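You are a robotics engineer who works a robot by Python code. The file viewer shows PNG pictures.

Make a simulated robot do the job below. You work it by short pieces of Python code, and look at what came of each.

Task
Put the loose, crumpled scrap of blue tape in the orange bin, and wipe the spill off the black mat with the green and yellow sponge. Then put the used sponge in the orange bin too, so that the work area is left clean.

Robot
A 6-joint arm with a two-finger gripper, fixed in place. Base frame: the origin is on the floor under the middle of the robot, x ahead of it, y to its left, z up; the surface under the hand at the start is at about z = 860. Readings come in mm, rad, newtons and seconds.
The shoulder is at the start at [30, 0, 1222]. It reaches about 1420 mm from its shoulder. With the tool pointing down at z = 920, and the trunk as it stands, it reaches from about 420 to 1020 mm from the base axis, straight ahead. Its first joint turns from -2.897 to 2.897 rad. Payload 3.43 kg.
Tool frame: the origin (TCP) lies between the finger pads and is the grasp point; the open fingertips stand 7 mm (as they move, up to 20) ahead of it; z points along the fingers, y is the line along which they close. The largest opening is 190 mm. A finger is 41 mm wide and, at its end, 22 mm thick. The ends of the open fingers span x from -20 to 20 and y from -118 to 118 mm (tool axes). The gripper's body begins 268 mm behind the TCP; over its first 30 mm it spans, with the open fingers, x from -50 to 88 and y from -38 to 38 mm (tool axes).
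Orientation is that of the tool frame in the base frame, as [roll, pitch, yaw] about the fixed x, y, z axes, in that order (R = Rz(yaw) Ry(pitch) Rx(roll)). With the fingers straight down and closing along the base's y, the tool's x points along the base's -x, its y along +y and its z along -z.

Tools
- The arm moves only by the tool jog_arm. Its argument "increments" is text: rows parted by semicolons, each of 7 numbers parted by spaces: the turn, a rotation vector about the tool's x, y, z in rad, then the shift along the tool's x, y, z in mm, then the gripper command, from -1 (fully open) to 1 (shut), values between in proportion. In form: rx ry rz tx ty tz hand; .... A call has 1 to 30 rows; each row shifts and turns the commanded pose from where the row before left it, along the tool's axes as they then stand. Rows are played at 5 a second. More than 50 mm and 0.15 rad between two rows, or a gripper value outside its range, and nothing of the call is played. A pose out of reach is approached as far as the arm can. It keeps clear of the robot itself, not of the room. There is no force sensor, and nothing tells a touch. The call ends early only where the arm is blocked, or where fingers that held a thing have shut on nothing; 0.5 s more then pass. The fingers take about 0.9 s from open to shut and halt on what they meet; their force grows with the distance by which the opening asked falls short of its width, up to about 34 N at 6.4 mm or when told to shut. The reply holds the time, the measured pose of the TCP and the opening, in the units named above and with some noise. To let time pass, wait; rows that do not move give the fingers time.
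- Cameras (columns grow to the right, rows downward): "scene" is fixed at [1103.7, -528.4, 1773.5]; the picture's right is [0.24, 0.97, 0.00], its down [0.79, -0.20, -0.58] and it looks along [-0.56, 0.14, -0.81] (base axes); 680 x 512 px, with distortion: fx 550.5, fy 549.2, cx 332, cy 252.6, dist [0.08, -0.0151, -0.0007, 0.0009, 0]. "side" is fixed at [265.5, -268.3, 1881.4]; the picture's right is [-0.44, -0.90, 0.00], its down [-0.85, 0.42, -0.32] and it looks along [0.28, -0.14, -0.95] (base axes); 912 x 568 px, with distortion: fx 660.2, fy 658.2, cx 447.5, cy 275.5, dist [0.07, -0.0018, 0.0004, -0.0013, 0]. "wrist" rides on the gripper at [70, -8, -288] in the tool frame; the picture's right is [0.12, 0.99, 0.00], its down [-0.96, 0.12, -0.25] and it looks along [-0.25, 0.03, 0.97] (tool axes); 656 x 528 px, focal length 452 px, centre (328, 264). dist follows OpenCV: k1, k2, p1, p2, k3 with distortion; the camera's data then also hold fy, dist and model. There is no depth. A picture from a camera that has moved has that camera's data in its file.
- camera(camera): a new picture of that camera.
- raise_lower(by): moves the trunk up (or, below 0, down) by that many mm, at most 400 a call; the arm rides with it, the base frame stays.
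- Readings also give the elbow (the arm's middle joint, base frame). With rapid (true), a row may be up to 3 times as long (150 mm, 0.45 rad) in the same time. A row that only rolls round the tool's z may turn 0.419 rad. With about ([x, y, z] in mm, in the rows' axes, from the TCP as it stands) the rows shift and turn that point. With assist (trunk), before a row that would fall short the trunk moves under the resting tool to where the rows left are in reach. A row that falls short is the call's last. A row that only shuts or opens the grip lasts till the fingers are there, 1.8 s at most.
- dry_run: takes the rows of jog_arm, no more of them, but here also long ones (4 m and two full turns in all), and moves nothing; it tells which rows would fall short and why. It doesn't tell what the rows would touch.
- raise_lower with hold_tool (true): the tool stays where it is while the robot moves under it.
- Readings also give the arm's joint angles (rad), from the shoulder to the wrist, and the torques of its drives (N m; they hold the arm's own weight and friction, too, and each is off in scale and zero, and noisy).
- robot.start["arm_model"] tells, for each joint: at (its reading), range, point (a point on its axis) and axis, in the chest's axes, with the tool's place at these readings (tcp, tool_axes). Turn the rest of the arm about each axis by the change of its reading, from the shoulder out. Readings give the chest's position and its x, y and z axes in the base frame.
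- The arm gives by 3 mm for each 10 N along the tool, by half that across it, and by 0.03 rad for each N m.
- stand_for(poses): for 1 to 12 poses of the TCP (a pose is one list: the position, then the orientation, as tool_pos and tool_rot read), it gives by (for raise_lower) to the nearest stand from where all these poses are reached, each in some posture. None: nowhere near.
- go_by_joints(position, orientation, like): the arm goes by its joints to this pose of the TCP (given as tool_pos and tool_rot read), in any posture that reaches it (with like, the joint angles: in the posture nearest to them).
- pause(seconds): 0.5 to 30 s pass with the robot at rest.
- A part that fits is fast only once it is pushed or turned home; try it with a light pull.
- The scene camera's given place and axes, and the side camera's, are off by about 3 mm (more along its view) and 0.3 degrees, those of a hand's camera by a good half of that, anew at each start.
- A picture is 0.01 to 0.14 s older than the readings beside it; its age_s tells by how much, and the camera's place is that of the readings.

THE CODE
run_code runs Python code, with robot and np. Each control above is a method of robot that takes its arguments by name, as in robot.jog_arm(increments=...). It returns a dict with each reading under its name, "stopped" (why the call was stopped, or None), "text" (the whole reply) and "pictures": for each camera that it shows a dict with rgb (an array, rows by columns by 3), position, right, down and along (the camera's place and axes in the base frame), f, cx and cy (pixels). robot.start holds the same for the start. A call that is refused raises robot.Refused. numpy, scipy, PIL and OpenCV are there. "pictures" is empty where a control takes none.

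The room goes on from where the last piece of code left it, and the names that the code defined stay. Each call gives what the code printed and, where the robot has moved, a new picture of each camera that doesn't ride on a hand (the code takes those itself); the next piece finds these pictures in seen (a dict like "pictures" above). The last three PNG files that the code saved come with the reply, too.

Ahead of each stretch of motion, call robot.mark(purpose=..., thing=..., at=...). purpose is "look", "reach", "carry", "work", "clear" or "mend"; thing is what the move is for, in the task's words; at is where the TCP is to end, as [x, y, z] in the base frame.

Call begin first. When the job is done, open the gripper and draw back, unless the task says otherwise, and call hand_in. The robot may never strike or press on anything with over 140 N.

Request:
begin()

```text
The code runs in /workdir/runs/start0.
t: 0.0
tool_pos: [607.1, -61.3, 1131.2]
tool_rot: [-3.141, -0.003, 3.14]
opening: 190.3
joint angles: [0.106, 0.281, 0.0, 1.901, 0.0, 0.96, -0.106]
joint torques: [0.42, -34.48, -0.44, -21.36, -0.08, -0.33, -0.46]
elbow: [229.4, -21.2, 1755.5]
trunk travel left (down, up): [-199.0, 241.0]
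chest position: [1.2, -0.4, 1219.6]
chest axes: [[1.0, -0.0002, -0.0007], [0.0002, 1.0, 0.0], [0.0007, 0.0, 1.0]]
at 0 s; pictures: scene, side
```

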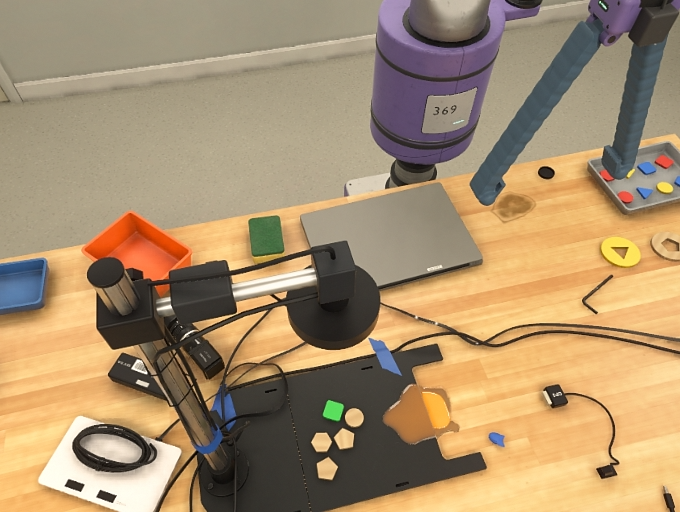

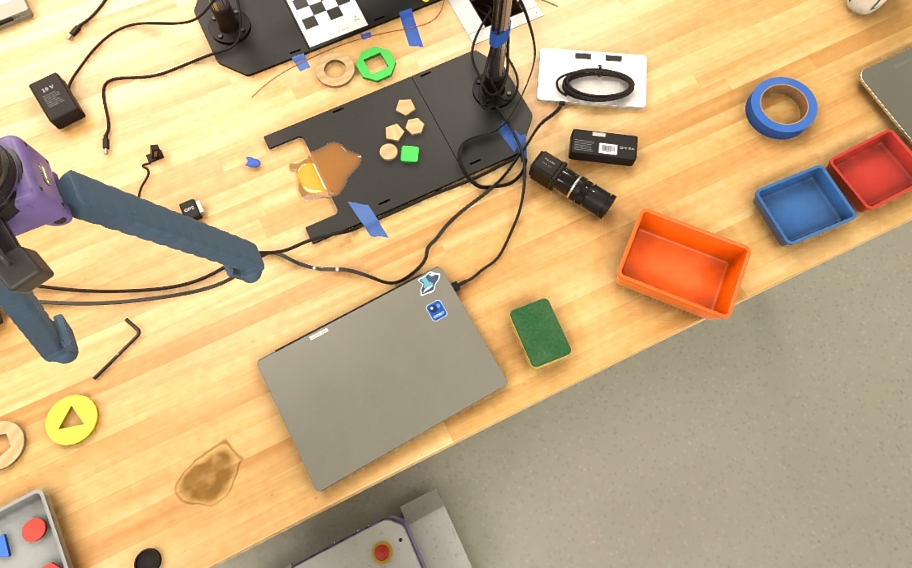

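```python
import cv2, json
from PIL import Image
S=robot.start
print({k:v for k,v in S.items() if k not in('pictures',)})
for k,p in S['pictures'].items():
    print(k,{a:b for a,b in p.items() if a!='rgb'})
w=robot.camera(camera='wrist')
print(w['text'])
W=w['pictures']['wrist']
print({a:b for a,b in W.items() if a!='rgb'})
Image.fromarray(W['rgb']).save('wrist0.png')
def crop(p,box,s,name):
    im=Image.fromarray(p['rgb']).crop(box); im=im.resize((int(im.width*s),int(im.height*s)),Image.BICUBIC); im.save(name)
crop(S['pictures']['side'],(220,70,460,270),5,'a.png')
crop(S['pictures']['scene'],(290,320,530,512),5,'b.png')
```

```text
{'stopped': None, 'text': 't: 0.0\ntool_pos: [607.1, -61.3, 1131.2]\ntool_rot: [-3.141, -0.003, 3.14]\nopening: 190.3\njoint angles: [0.106, 0.281, 0.0, 1.901, 0.0, 0.96, -0.106]\njoint torques: [0.42, -34.48, -0.44, -21.36, -0.08, -0.33, -0.46]\nelbow: [229.4, -21.2, 1755.5]\ntrunk travel left (down, up): [-199.0, 241.0]\nchest position: [1.2, -0.4, 1219.6]\nchest axes: [[1.0, -0.0002, -0.0007], [0.0002, 1.0, 0.0], [0.0007, 0.0, 1.0]]', 't': 0.0, 'tool_pos': [607.1, -61.3, 1131.2], 'tool_rot': [-3.141, -0.003, 3.14], 'opening': 190.3, 'joint angles': [0.106, 0.281, 0.0, 1.901, 0.0, 0.96, -0.106], 'joint torques': [0.42, -34.48, -0.44, -21.36, -0.08, -0.33, -0.46], 'elbow': [229.4, -21.2, 1755.5], 'trunk travel left (down, up)': [-199.0, 241.0], 'chest position': [1.2, -0.4, 1219.6], 'chest axes': [[1.0, -0.0002, -0.0007], [0.0002, 1.0, 0.0], [0.0007, 0.0, 1.0]], 'arm_model': {'at': [0.10629, 0.28047, 0.0, 1.90049, 0.0, 0.9608, -0.10629], 'range': [[-2.86234, 2.86234], [-1.46608, 2.05949], [0.0, 0.0], [0.03491, 2.56563], [-2.86234, 2.86234], [-2.00713, 2.00713], [-3.00197, 3.00197]], 'point': [[29.3, 0.0, -176.5], [29.2, 0.0, 1.5], [76.1, -5.0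, 165.9], [228.7, -21.3, 536.9], [366.5, -36.0, 495.1], [604.9, -61.5, 327.7], [604.9, -61.5, 257.7]], 'axis': [[0.0007, 0.0, -1.0], [0.1061, 0.9944, 0.0001], [0.0, 0.0, 0.0], [0.1061, 0.9944, 0.0001], [0.8154, -0.087, -0.5724], [0.1061, 0.9944, 0.0001], [0.0006, 0.0, -1.0]], 'slides': [False, False, False, False, False, False, False], 'tcp': [605.2, -61.5, -87.3], 'tool_axes': [[-1.0, 0.0, -0.0006], [0.0, 1.0, 0.0], [0.0006, 0.0, -1.0]]}}
scene {'position': array([1103.7, -528.4, 1773.5]), 'right': array([0.2403, 0.9707, 0.    ]), 'down': array([ 0.7893, -0.1954, -0.582 ]), 'along': array([-0.565 ,  0.1399, -0.8132]), 'f': 550.5, 'cx': 332.0, 'cy': 252.6, 'fy': 549.2, 'dist': array([ 0.08  , -0.0151, -0.0007,  0.0009,  0.    ]), 'model': 'radial', 'age_s': 0.024}
wrist {'position': array([ 536.8,  -69.3, 1416.7]), 'right': array([-1.194e-01,  9.928e-01,  8.000e-04]), 'down': array([0.9624, 0.1156, 0.2458]), 'along': array([ 0.244 ,  0.0301, -0.9693]), 'f': 451.7, 'cx': 328.0, 'cy': 264.0, 'age_s': 0.031}
side {'position': array([ 265.5, -268.3, 1881.4]), 'right': array([-0.4392, -0.8984,  0.    ]), 'down': array([-0.8525,  0.4167, -0.3157]), 'along': array([ 0.2836, -0.1386, -0.9489]), 'f': 660.2, 'cx': 447.5, 'cy': 275.5, 'fy': 658.2, 'dist': array([ 0.07  , -0.0018,  0.0004, -0.0013,  0.    ]), 'model': 'radial', 'age_s': 0.042}
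taken
{'position': array([ 536.8,  -69.3, 1416.7]), 'right': array([-1.194e-01,  9.928e-01,  8.000e-04]), 'down': array([0.9624, 0.1156, 0.2458]), 'along': array([ 0.244 ,  0.0301, -0.9693]), 'f': 451.7, 'cx': 328.0, 'cy': 264.0, 'age_s': 0.031}
at 0 s; pictures: wrist0.png, a.png, b.png
```

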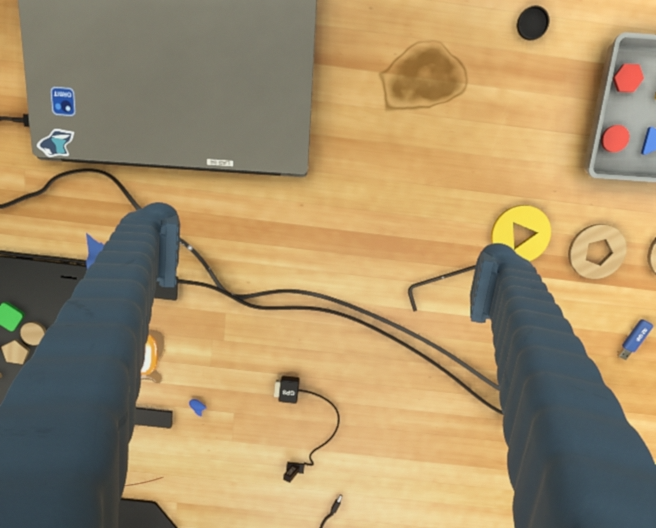

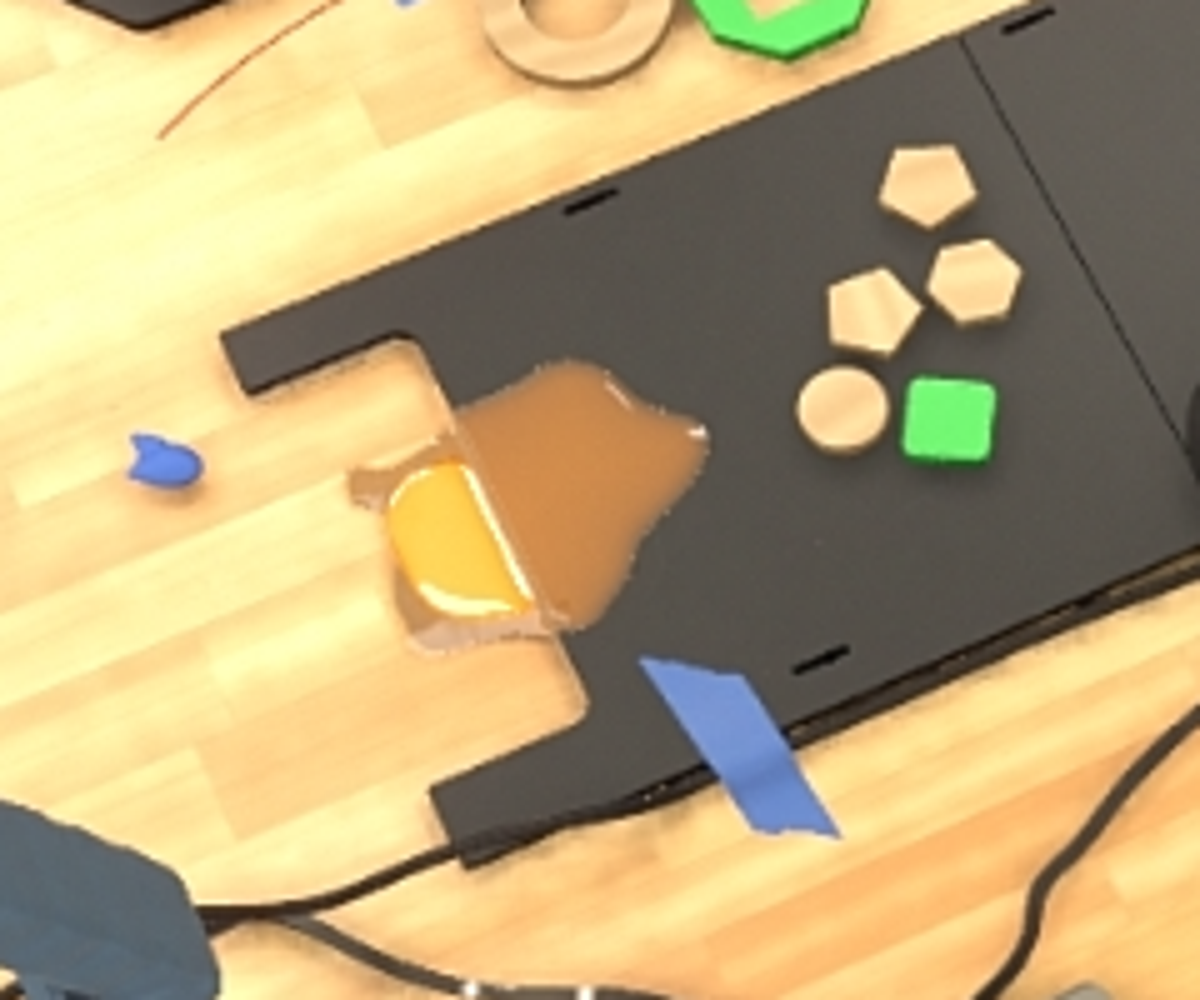

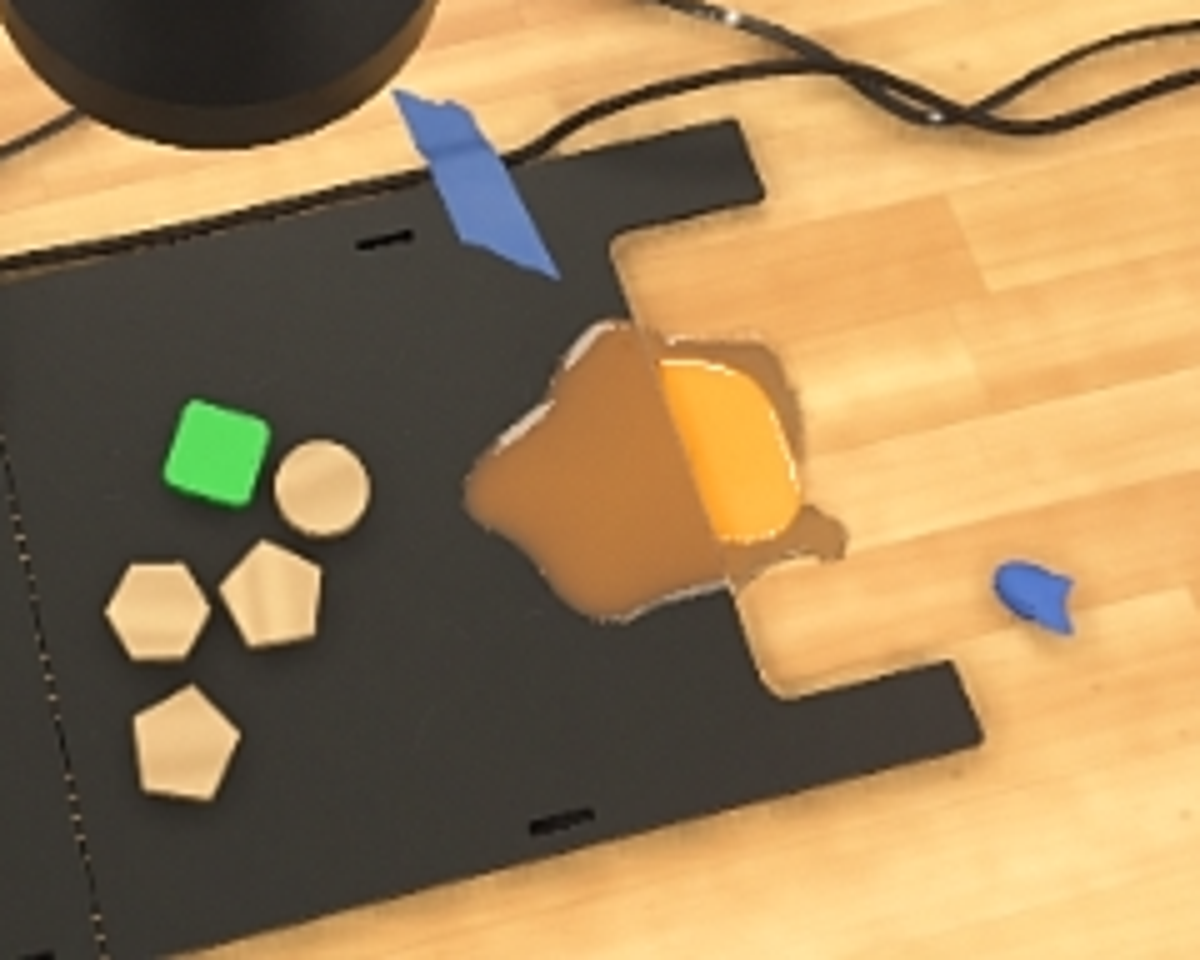

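```python
from scipy.spatial.transform import Rotation as Rot
def ray(p,u,v):
    fy=p.get('fy',p['f']); 
    K=np.array([[p['f'],0,p['cx']],[0,fy,p['cy']],[0,0,1.]])
    d=np.array(p.get('dist',np.zeros(5)),float)
    x,y=cv2.undistortPoints(np.array([[[u,v]]],float),K,d)[0,0]
    r=x*np.array(p['right'])+y*np.array(p['down'])+np.array(p['along'])
    return np.array(p['position'],float),r/np.linalg.norm(r)
def onz(p,u,v,z):
    o,r=ray(p,u,v); return o+r*(z-o[2])/r[2]
def proj(p,X):
    X=np.atleast_2d(np.array(X,float))-p['position']
    c=np.stack([X@p['right'],X@p['down'],X@p['along']],1)
    fy=p.get('fy',p['f']); K=np.array([[p['f'],0,p['cx']],[0,fy,p['cy']],[0,0,1.]])
    return cv2.projectPoints(c,np.zeros(3),np.zeros(3),K,np.array(p.get('dist',np.zeros(5)),float))[0][:,0]
def tri(*obs):
    A=np.zeros((3,3));b=np.zeros(3);R=[]
    for p,u,v in obs:
        o,r=ray(p,u,v);M=np.eye(3)-np.outer(r,r);A+=M;b+=M@o;R.append((o,M))
    X=np.linalg.solve(A,b)
    return X.round(1),[round(float(np.linalg.norm(M@(X-o))),1) for o,M in R]
SC=S['pictures']['scene'];SD=S['pictures']['side']
def A(u,v): return (SD,220+(u+.5)/5-.5,70+(v+.5)/5-.5)
def B(u,v): return (SC,290+(u+.5)/5-.5,320+(v+.5)/5-.5)
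print('scrap',tri(A(168,463),B(1033,594),(W,197,407)), tri(A(168,463),B(1033,594)))
print('mat c1',tri(A(220,335),B(984,741)), tri(A(220,335),B(984,741),(W,172,428)))
print('mat c2',tri(A(247,393),B(950,660)))
print('mat c3',tri(A(430,790),B(765,197)))
print('mat c4',tri(A(466,866),B(737,119)))
print('green',tri(A(949,419),B(217,453)))
print('round',tri(A(842,408),B(322,488)))
print('pent',tri(A(928,184),B(186,745)))
print('slot1',tri(A(591,202),B(561,822)))
print('slot2',tri(A(821,660),B(385,240)))
print('tape tip',tri(A(640,658),B(559,279)))
print('tape tip2',tri(A(840,836),B(394,90)))
print('spill tip',tri(A(708,440),B(466,497)))
print('yellow',tri(A(455,540),B(735,450)))
crop(SD,(480,180,780,390),4,'a.png')
crop(SC,(60,190,400,400),3.5,'b.png')
crop(SD,(400,0,680,200),4,'c.png')
```

```text
scrap (array([ 895.9, -206.6,  868.5]), [2.5, 1.4, 1.3]) (array([ 895.8, -207.6,  870.4]), [1.8, 1.8])
mat c1 (array([ 933.9, -241.3,  870.8]), [1.8, 1.8]) (array([ 934. , -240. ,  867.6]), [3.1, 1.5, 1.9])
mat c2 (array([ 909. , -241.5,  870.7]), [1.6, 1.6])
mat c3 (array([ 746.5, -240.9,  869.2]), [1.9, 1.9])
mat c4 (array([ 716.1, -240.7,  870.4]), [2.4, 2.4])
green (array([ 792.4, -451.6,  876.9]), [1.8, 1.8])
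round (array([ 812. , -420.8,  877. ]), [1.6, 1.6])
pent (array([ 878.7, -483.5,  877.2]), [2.3, 2.3])
slot1 (array([ 926.4, -376.3,  872. ]), [1.7, 1.7])
slot2 (array([ 731.7, -375.8,  872.1]), [1.7, 1.7])
tape tip (array([ 759.3, -321.6,  871.3]), [2.1, 2.1])
tape tip2 (array([ 673.8, -355.6,  865.9]), [1.9, 1.9])
spill tip (array([ 824.1, -375.1,  871.2]), [2.0, 2.0])
yellow (array([ 828.8, -283.1,  867.4]), [2.2, 2.2])
at 0 s; pictures: a.png, b.png, c.png
```

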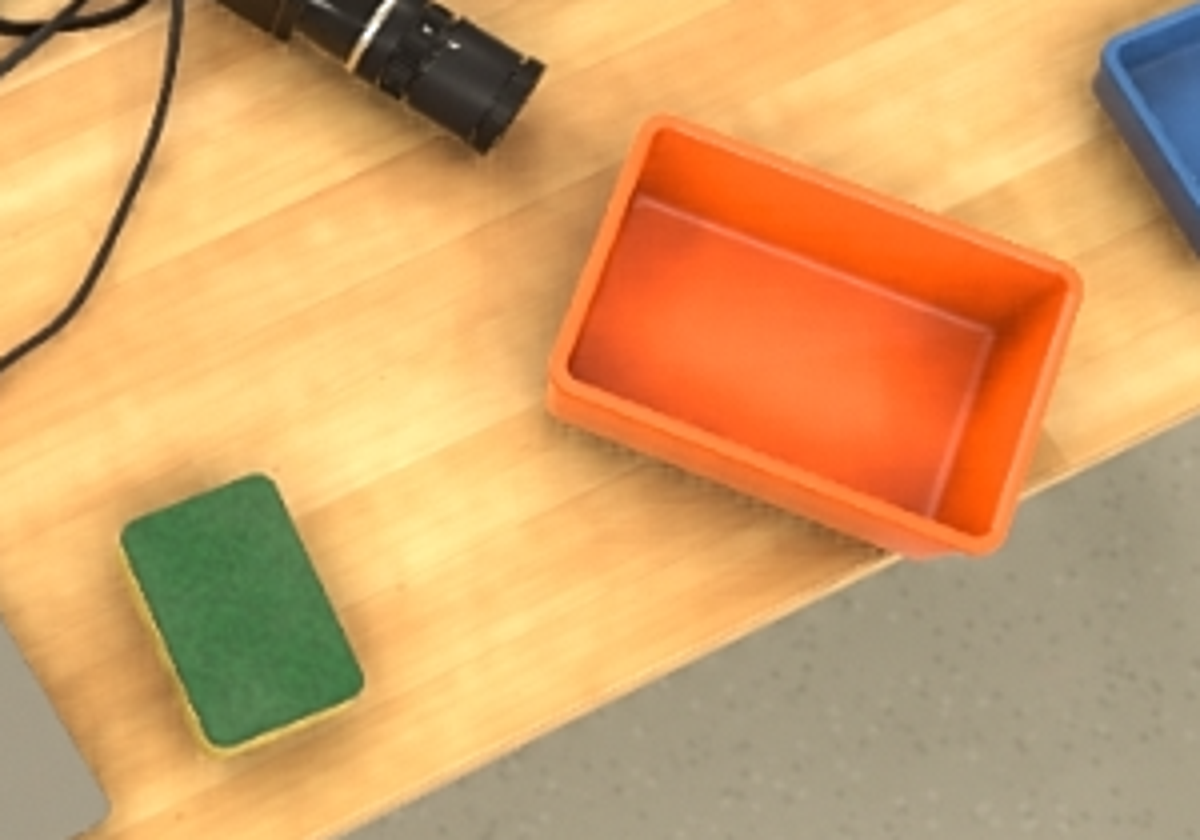

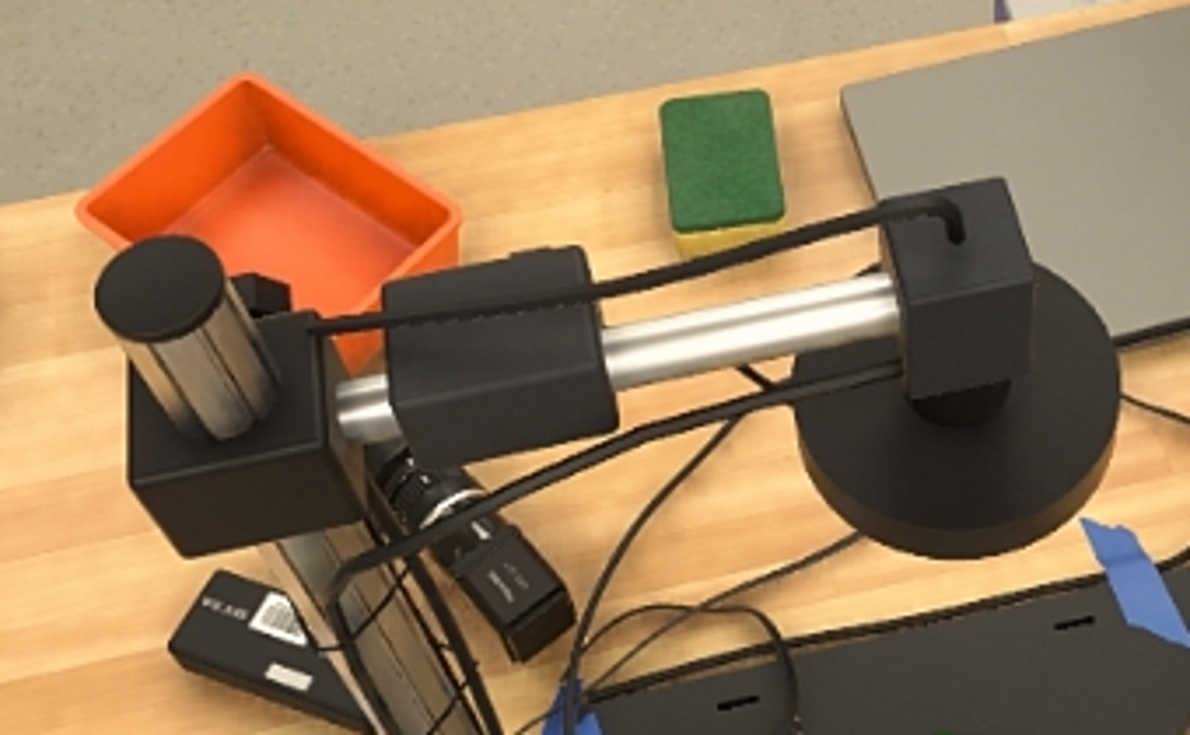

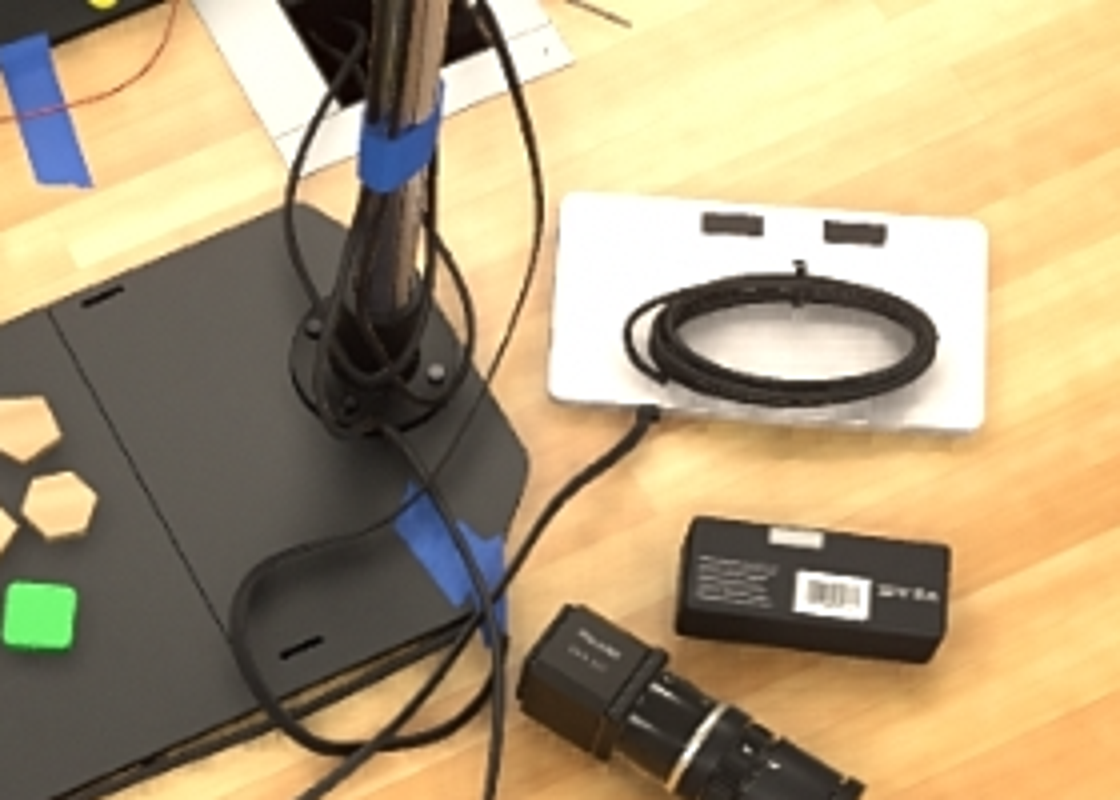

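```python
def A(u,v): return (SD,480+(u+.5)/4-.5,180+(v+.5)/4-.5)
def B(u,v): return (SC,60+(u+.5)/3.5-.5,190+(v+.5)/3.5-.5)
def C(u,v): return (SD,400+(u+.5)/4-.5,0+(v+.5)/4-.5)
print('sponge corners')
for a,b in [((116,528),(786,219)),((268,468),(675,235)),((369,692),(658,98)),((213,753),(767,87))]: print(tri(A(*a),B(*b)))
print('bin')
for a,b in [((548,385),(464,212)),((1086,272),(72,210)),((995,558),(247,70))]: print(tri(A(*a),B(*b)))
print('bin floor', tri(A(928,535),B(268,143)))
for z in (920,930): print([onz(*A(*a),z).round() for a in [(548,385),(1086,272),(995,558),(652,110)]])
print('post base',onz(*C(368,360),875), onz(SC,224,474,875))
print('blue band',tri(C(398,145),(SC,208,437)))
for z in range(1100,1500,40):
    print(z,'posttop',onz(*B(160,290),z).round(),'cam top',onz(*B(955,235),z).round(),'ring',onz(*B(957,392),z).round(), 'ring r',(np.linalg.norm(onz(*B(795,400),z)-onz(*B(1120,385),z))/2).round())
print('laptop',[tri((SD,*a),(SC,*b)) for a,b in [((258,362),(482,258)),((318,490),(440,181)),((507,383),(301,215))]])
print('hex key', tri((SD,127,320),(SC,597,312),(W,415,310)))
print('stain', tri((SD,226,440),(SC,506,222),(W,386,109)))
print('yellow ring', tri((SD,72,419),(SC,620,251),(W,522,234)))
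print('black cap', tri((SD,148,559),(SC,546.5,172.5),(W,533,23)))
```

```text
sponge corners
(array([ 466.9, -469.9,  892. ]), [2.1, 2.1])
(array([ 462.6, -533.2,  892.4]), [3.3, 3.3])
(array([ 367.2, -525.3,  897.2]), [1.3, 1.3])
(array([ 372.6, -461.8,  895.3]), [1.3, 1.3])
bin
(array([ 439.3, -640.1,  918.2]), [1.3, 1.3])
(array([ 389. , -843.8,  920.9]), [3.1, 3.1])
(array([ 308.8, -750.7,  919.3]), [2.9, 2.9])
bin floor (array([ 329.6, -752.6,  878.3]), [3.9, 3.9])
[array([ 439., -641.,  920.]), array([ 389., -848.,  920.]), array([ 308., -754.,  920.]), array([ 520., -736.,  920.])]
[array([ 437., -637.,  930.]), array([ 387., -842.,  930.]), array([ 308., -749.,  930.]), array([ 517., -731.,  930.])]
post base [ 843.25177757 -637.38344703  875.        ] [ 847.66666191 -636.55444058  875.        ]
blue band (array([ 837.7, -635.1, 1024. ]), [1.5, 1.5])
1100 posttop [ 591. -740. 1100.] cam top [ 643. -414. 1100.] ring [ 719. -432. 1100.] ring r 66.0
1140 posttop [ 622. -727. 1140.] cam top [ 671. -420. 1140.] ring [ 742. -437. 1140.] ring r 62.0
1180 posttop [ 652. -715. 1180.] cam top [ 698. -427. 1180.] ring [ 765. -443. 1180.] ring r 58.0
1220 posttop [ 683. -702. 1220.] cam top [ 725. -434. 1220.] ring [ 788. -449. 1220.] ring r 54.0
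1260 posttop [ 713. -690. 1260.] cam top [ 753. -441. 1260.] ring [ 810. -455. 1260.] ring r 50.0
1300 posttop [ 744. -677. 1300.] cam top [ 780. -448. 1300.] ring [ 833. -460. 1300.] ring r 46.0
1340 posttop [ 774. -665. 1340.] cam top [ 807. -455. 1340.] ring [ 856. -466. 1340.] ring r 42.0
1380 posttop [ 804. -652. 1380.] cam top [ 835. -461. 1380.] ring [ 879. -472. 1380.] ring r 38.0
1420 posttop [ 835. -639. 1420.] cam top [ 862. -468. 1420.] ring [ 902. -478. 1420.] ring r 34.0
1460 posttop [ 865. -627. 1460.] cam top [ 889. -475. 1460.] ring [ 925. -483. 1460.] ring r 31.0
laptop [(array([566.9, -93.3, 880.8]), [1.7, 1.7]), (array([ 355.6, -104.1,  884.7]), [3.1, 3.1]), (array([ 371.6, -417.2,  879.8]), [2.9, 2.9])]
hex key (array([722.8,  66.3, 867.7]), [2.7, 2.9, 0.4])
stain (array([483.8,  -6.3, 867. ]), [4.1, 5.4, 1.5])
yellow ring (array([609.4, 178.9, 870.8]), [1.9, 1.7, 1.3])
black cap (array([377.7, 138.2, 871.2]), [2.3, 2.5, 1.4])
at 0 s; pictures: none, as the robot has not moved
```

```python
def grab(cam,n=4):
    ps=[robot.camera(camera=cam)['pictures'][cam] for _ in range(n)]
    p=dict(ps[-1]); p['rgb']=np.mean([q['rgb'].astype(float) for q in ps],0).round().astype(np.uint8)
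    for k in('position','right','down','along'): p[k]=np.mean([q[k] for q in ps],0)
    return p
SC0=grab('scene');SD0=grab('side');W0=grab('wrist')
def top(p,x0,x1,y0,y1,z,s):
    # picture: right = +y, down = +x
    xs=np.arange(x0,x1,1/s);ys=np.arange(y0,y1,1/s)
    X,Y=np.meshgrid(xs,ys,indexing='ij')
    P=np.stack([X.ravel(),Y.ravel(),np.full(X.size,z)],1)-p['position']
    x=(P@p['right'])/(P@p['along']);y=(P@p['down'])/(P@p['along'])
    k1,k2,p1,p2,k3=p.get('dist',np.zeros(5));r2=x*x+y*y;g=1+k1*r2+k2*r2**2+k3*r2**3
    xd=x*g+2*p1*x*y+p2*(r2+2*x*x);yd=y*g+p1*(r2+2*y*y)+2*p2*x*y
    u=(xd*p['f']+p['cx']).reshape(X.shape).astype(np.float32);v=(yd*p.get('fy',p['f'])+p['cy']).reshape(X.shape).astype(np.float32)
    return cv2.remap(p['rgb'],u,v,cv2.INTER_CUBIC)
def grid(im,x0,x1,y0,y1,s,step=20):
    im=im.copy();ov=im.copy()
    for x in range(int(np.ceil(x0/step))*step,int(x1),step):
        r=int((x-x0)*s);cv2.line(ov,(0,r),(im.shape[1],r),(0,255,255),1)
    for y in range(int(np.ceil(y0/step))*step,int(y1),step):
        c=int((y-y0)*s);cv2.line(ov,(c,0),(c,im.shape[0]),(0,255,255),1)
    im=cv2.addWeighted(im,.7,ov,.3,0)
    for x in range(int(np.ceil(x0/step))*step,int(x1),step): cv2.putText(im,str(x),(1,int((x-x0)*s)-2),0,.4,(255,0,0),1)
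    for y in range(int(np.ceil(y0/step))*step,int(y1),step): cv2.putText(im,str(y),(int((y-y0)*s)+1,12),0,.4,(255,0,0),1)
    return im
def tops(ps,box,z,s,name,step=20):
    Image.fromarray(np.hstack([grid(top(p,*box,z,s),*box,s,step) for p in ps])).save(name)
tops([SC0,SD0,W0],(860,940,-250,-170),868,6,'a.png',10)
tops([SC0,SD0],(700,950,-470,-180),870,2.7,'b.png')
crop(SC0,(440,0,680,230),4,'c.png')
print(robot.dry_run(increments="0 0 0.1 40 0 0 0")['text'])
```

```text
every row is in reach
at 0 s; pictures: scene, side, a.png, b.png, c.png
```

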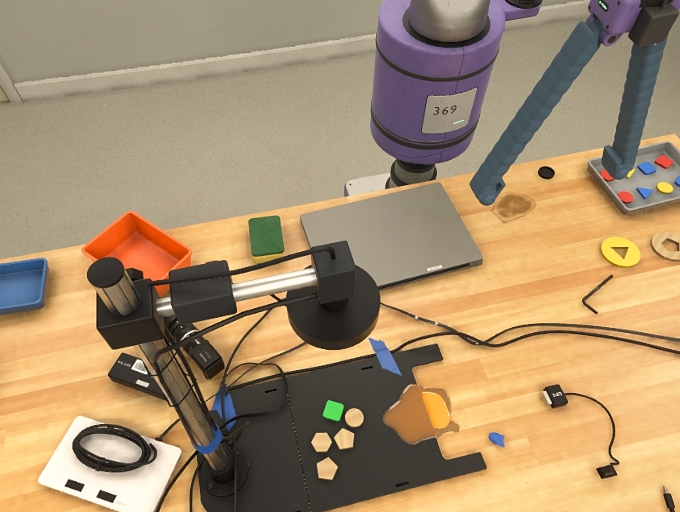

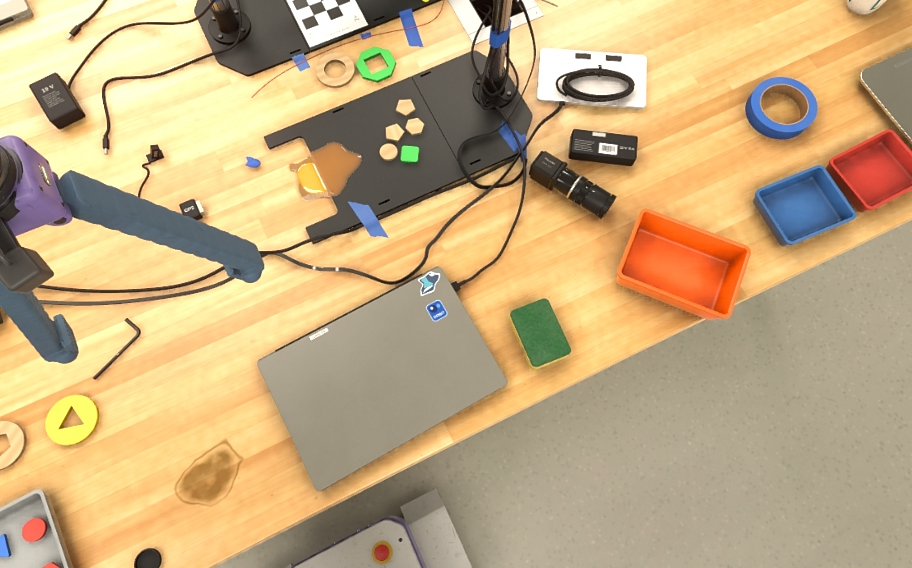

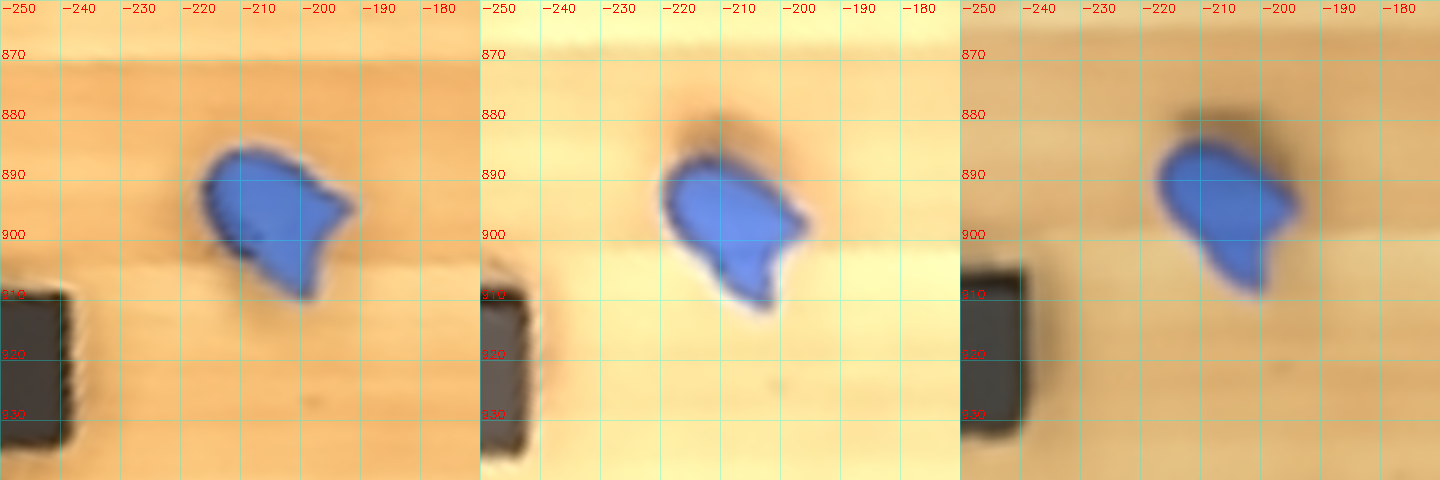

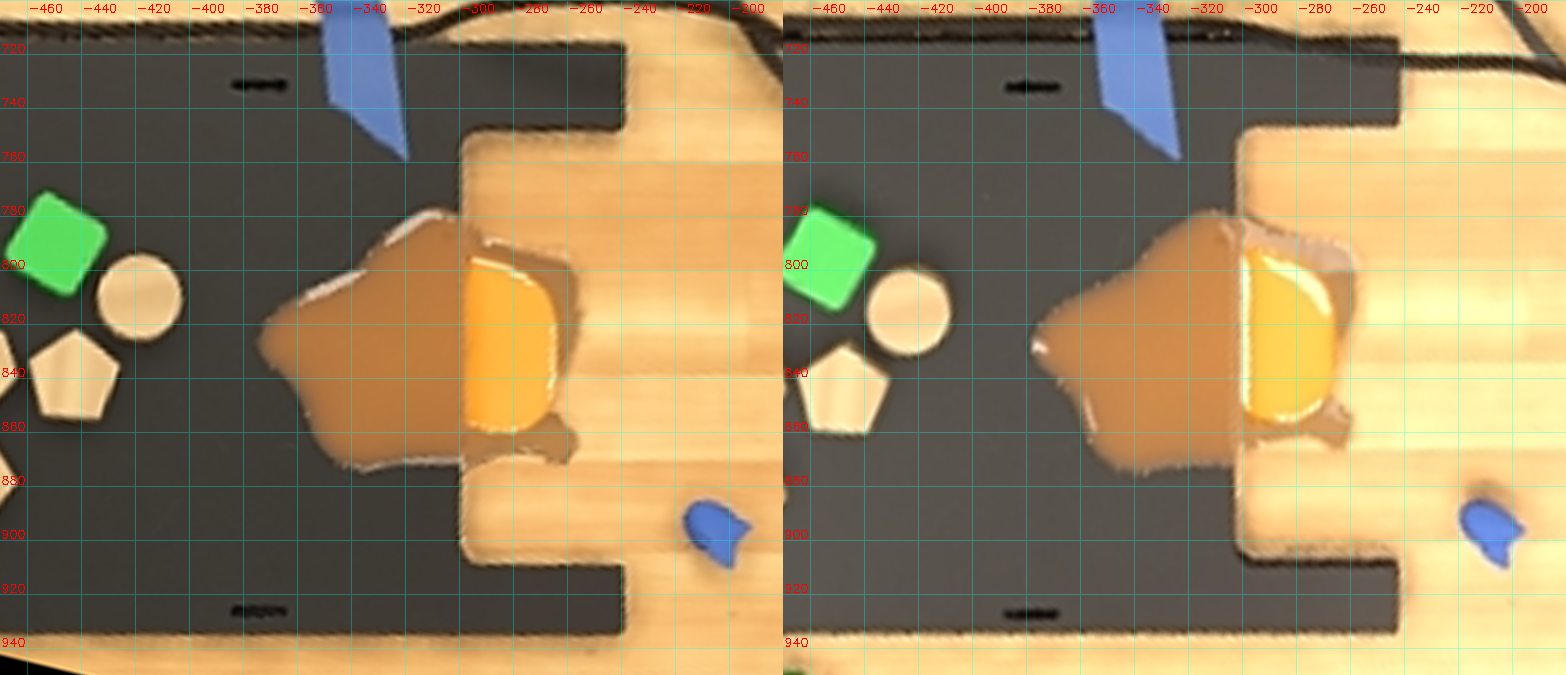

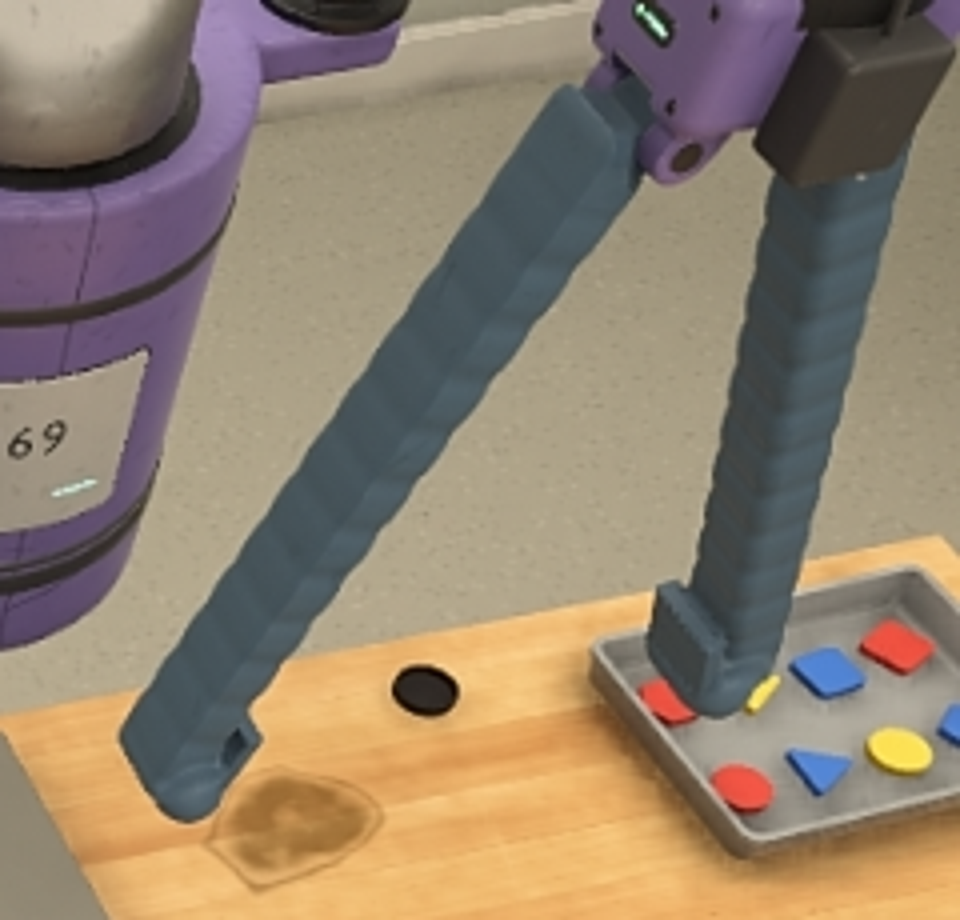

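```python
from scipy.spatial.transform import Slerp
from scipy.interpolate import CubicSpline
R0=np.diag([-1.,1,-1])
def Ryaw(d): return Rot.from_euler('z',d,degrees=True).as_matrix()@R0
def g_of(o): return float(np.clip(1-o/95,-1,1))
CMD={'p':np.array([606.6,-61.6,1131.8]),'R':R0.copy(),'g':-1.}
LOG=[]
def rows_from(poses):
    p,R=CMD['p'],CMD['R'];out=[]
    for q,Q,g in poses:
        rv=Rot.from_matrix(R.T@Q).as_rotvec();t=R.T@(q-p)
        assert np.linalg.norm(t)<=50 and np.linalg.norm(rv)<=.15,(t,rv)
        out.append(' '.join(['%.5f'%a for a in rv]+['%.3f'%a for a in t]+['%.4f'%g]));p,R=q,Q
    return '; '.join(out)
def dense(pts,rad=40):
    # polyline with rounded corners
    pts=[np.array(a,float) for a in pts];out=[pts[0]]
    rads=rad if hasattr(rad,'__len__') else [rad]*len(pts)
    for i in range(1,len(pts)-1):
        a,b,c=pts[i-1:i+2];la=np.linalg.norm(b-a);lc=np.linalg.norm(c-b)
        ra=min(rads[i-1],la*(.95 if i==1 else .5));rc=min(rads[i-1],lc*(.95 if i==len(pts)-2 else .5))
        s=b+(a-b)/la*ra;e=b+(c-b)/lc*rc
        for t in np.linspace(0,1,20): out.append((1-t)**2*s+2*t*(1-t)*b+t*t*e)
    out.append(pts[-1]);out=np.array(out)
    return out,np.r_[0,np.cumsum(np.linalg.norm(np.diff(out,axis=0),axis=1))]
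def plan(pts,R=None,g=None,v=45,rad=40,rwin=(0,1),gwin=(0,1),ramp=3):
    R=CMD['R'] if R is None else R; g=CMD['g'] if g is None else g
    P,s=dense([CMD['p']]+list(pts),rad);L=s[-1]
    rv=Rot.from_matrix(CMD['R'].T@R).as_rotvec();ang=np.linalg.norm(rv)
    n=1
    while True:
        w=np.array([min(1,(i+.7)/ramp,(n-i-.3)/ramp) for i in range(n)]);f=np.cumsum(w)/w.sum();m=w.max()/w.sum()
        if m*L<=v and m*ang/(rwin[1]-rwin[0])<=.14: break
        n+=1
    out=[]
    for u in f:
        q=np.array([np.interp(u*L,s,P[:,k]) for k in range(3)])
        a=np.clip((u-rwin[0])/(rwin[1]-rwin[0]),0,1);b=np.clip((u-gwin[0])/(gwin[1]-gwin[0]),0,1)
        out.append((q,CMD['R']@Rot.from_rotvec(rv*a).as_matrix(),CMD['g']+(g-CMD['g'])*b))
    return out
def dry(poses): return robot.dry_run(increments=rows_from(poses))['text']
def play(poses,quiet=False,**kw):
    r=robot.jog_arm(increments=rows_from(poses),**kw)
    CMD['p'],CMD['R'],CMD['g']=np.array(poses[-1][0],float),poses[-1][1],poses[-1][2]
    LOG.append((CMD['p'].copy(),{k:v for k,v in r.items() if k!='pictures'}))
    if not quiet or r['stopped']: print('cmd',CMD['p'].round(1),'stopped',r['stopped']);print(r['text'])
    return r
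ps=plan([(895,-206,1010),(895,-206,935)],Ryaw(47),g_of(50),rad=70,rwin=(0,.85),gwin=(0,.8))
print(len(ps),dry(ps))
robot.mark(purpose='reach',thing='crumpled scrap of blue tape',at=[895,-206,883])
r=play(ps)
W1=grab('wrist');Image.fromarray(W1['rgb']).resize((1312,1056),Image.BICUBIC).save('a.png')
```

```text
12 every row is in reach
cmd [ 895. -206.  935.] stopped None
t: 3.0
tool_pos: [894.9, -206.9, 934.3]
tool_rot: [3.134, -0.002, -2.325]
opening: 50.0
joint angles: [0.236, 0.951, 0.0, 1.117, 0.003, 1.079, -1.052]
joint torques: [0.28, -67.63, -0.6, -22.15, -0.15, -0.41, -0.45]
elbow: [504.2, -108.6, 1518.8]
joints allow a turn about the tool's z of: [4.014, -1.92]
trunk travel left (down, up): [-199.0, 241.0]
chest position: [1.5, -0.1, 1220.8]
chest axes: [[1.0, -0.0001, -0.0012], [0.0001, 1.0, 0.0], [0.0012, 0.0, 1.0]]
at 3 s; pictures: scene, side, a.png
```

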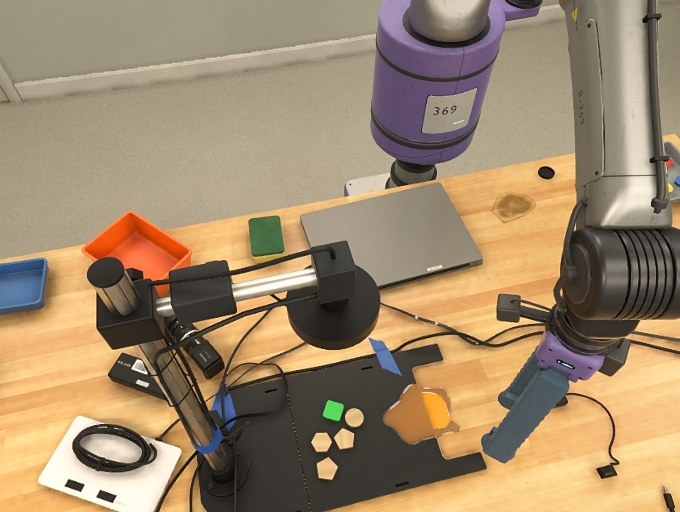

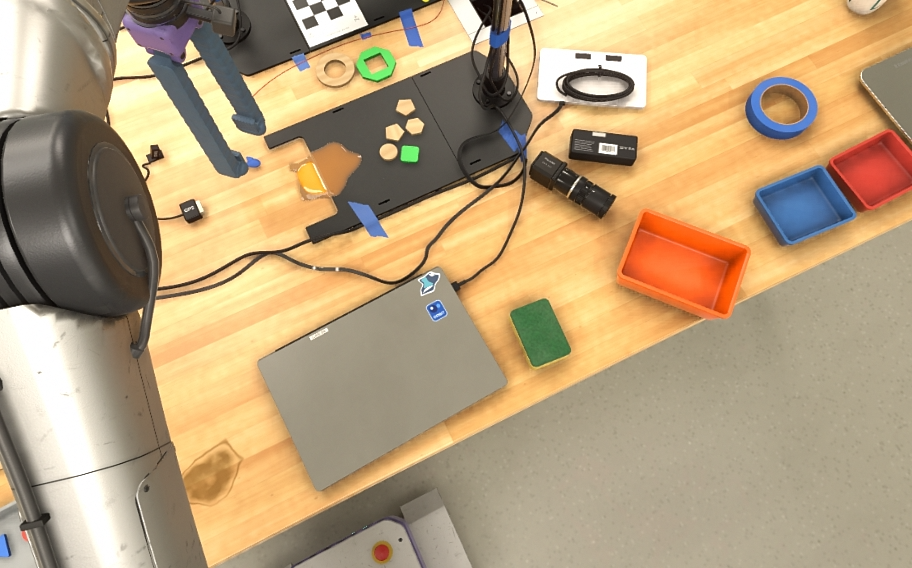

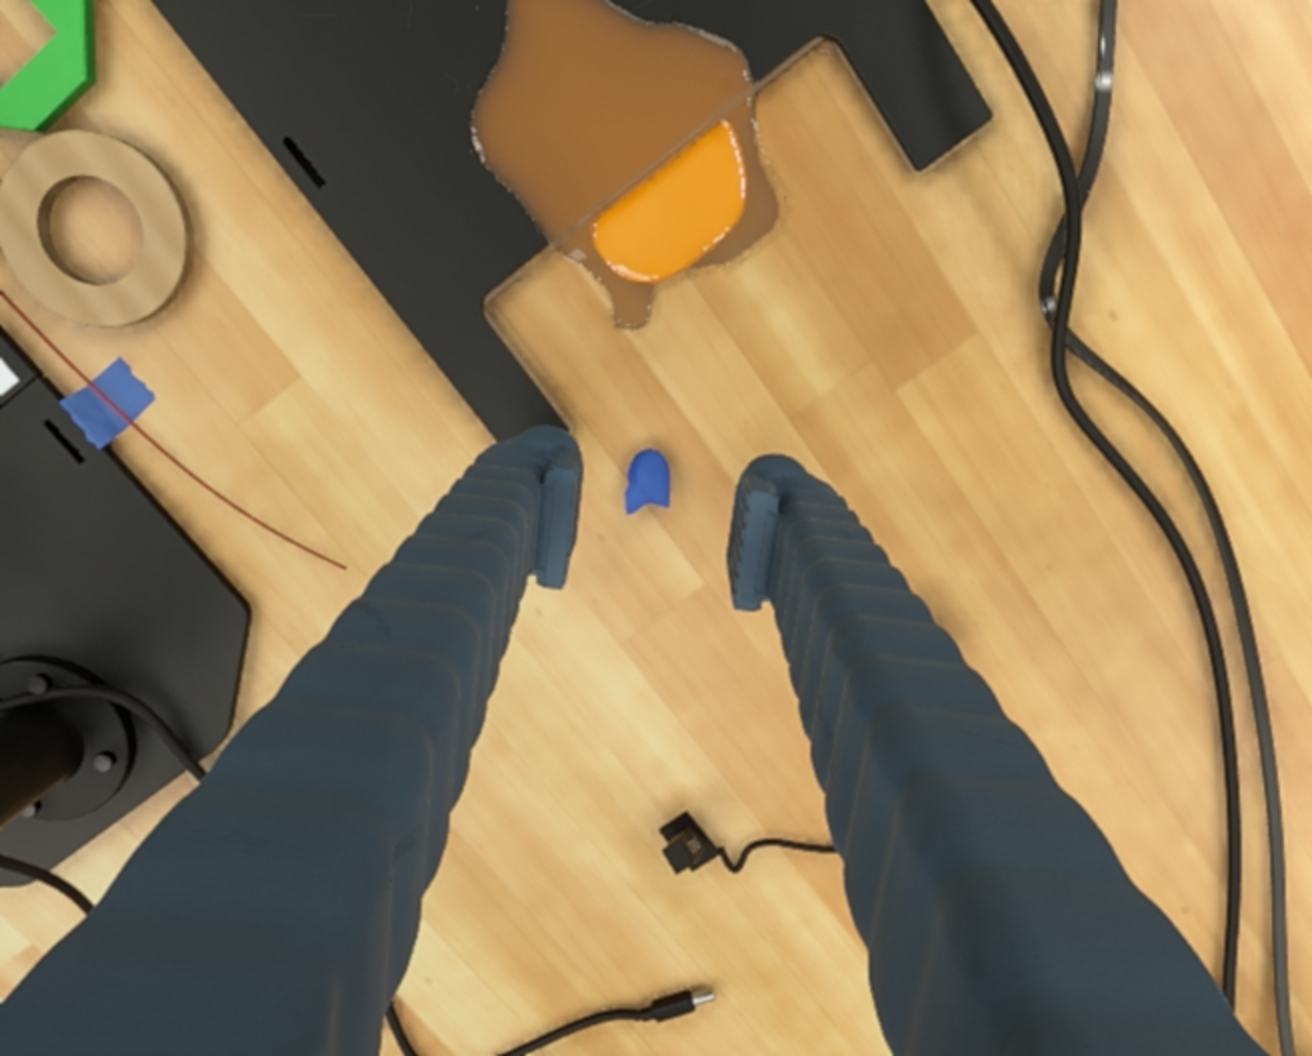

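```python
SC1=grab('scene');SD1=grab('side')
tops([W0,W1],(700,1040,-320,-20),861,2.6,'a.png')
tops([W1,SC0,SD0],(720,960,-380,-180),863,2.6,'b.png')
a=Image.fromarray(SD1['rgb']).crop((190,80,300,190)).resize((770,770),Image.BICUBIC)
b=Image.fromarray(SC1['rgb']).crop((460,370,570,480)).resize((770,770),Image.BICUBIC)
Image.fromarray(np.hstack([a,b])).save('c.png')
print({k:v for k,v in W1.items() if k!='rgb'})
```

```text
{'position': array([ 854.6, -262.4, 1220.4]), 'right': array([-0.8051,  0.5932,  0.0073]), 'down': array([0.5761, 0.7787, 0.2484]), 'along': array([ 0.1416,  0.2042, -0.9686]), 'f': 451.7, 'cx': 328.0, 'cy': 264.0, 'age_s': 0.024}
at 3 s; pictures: a.png, b.png, c.png
```

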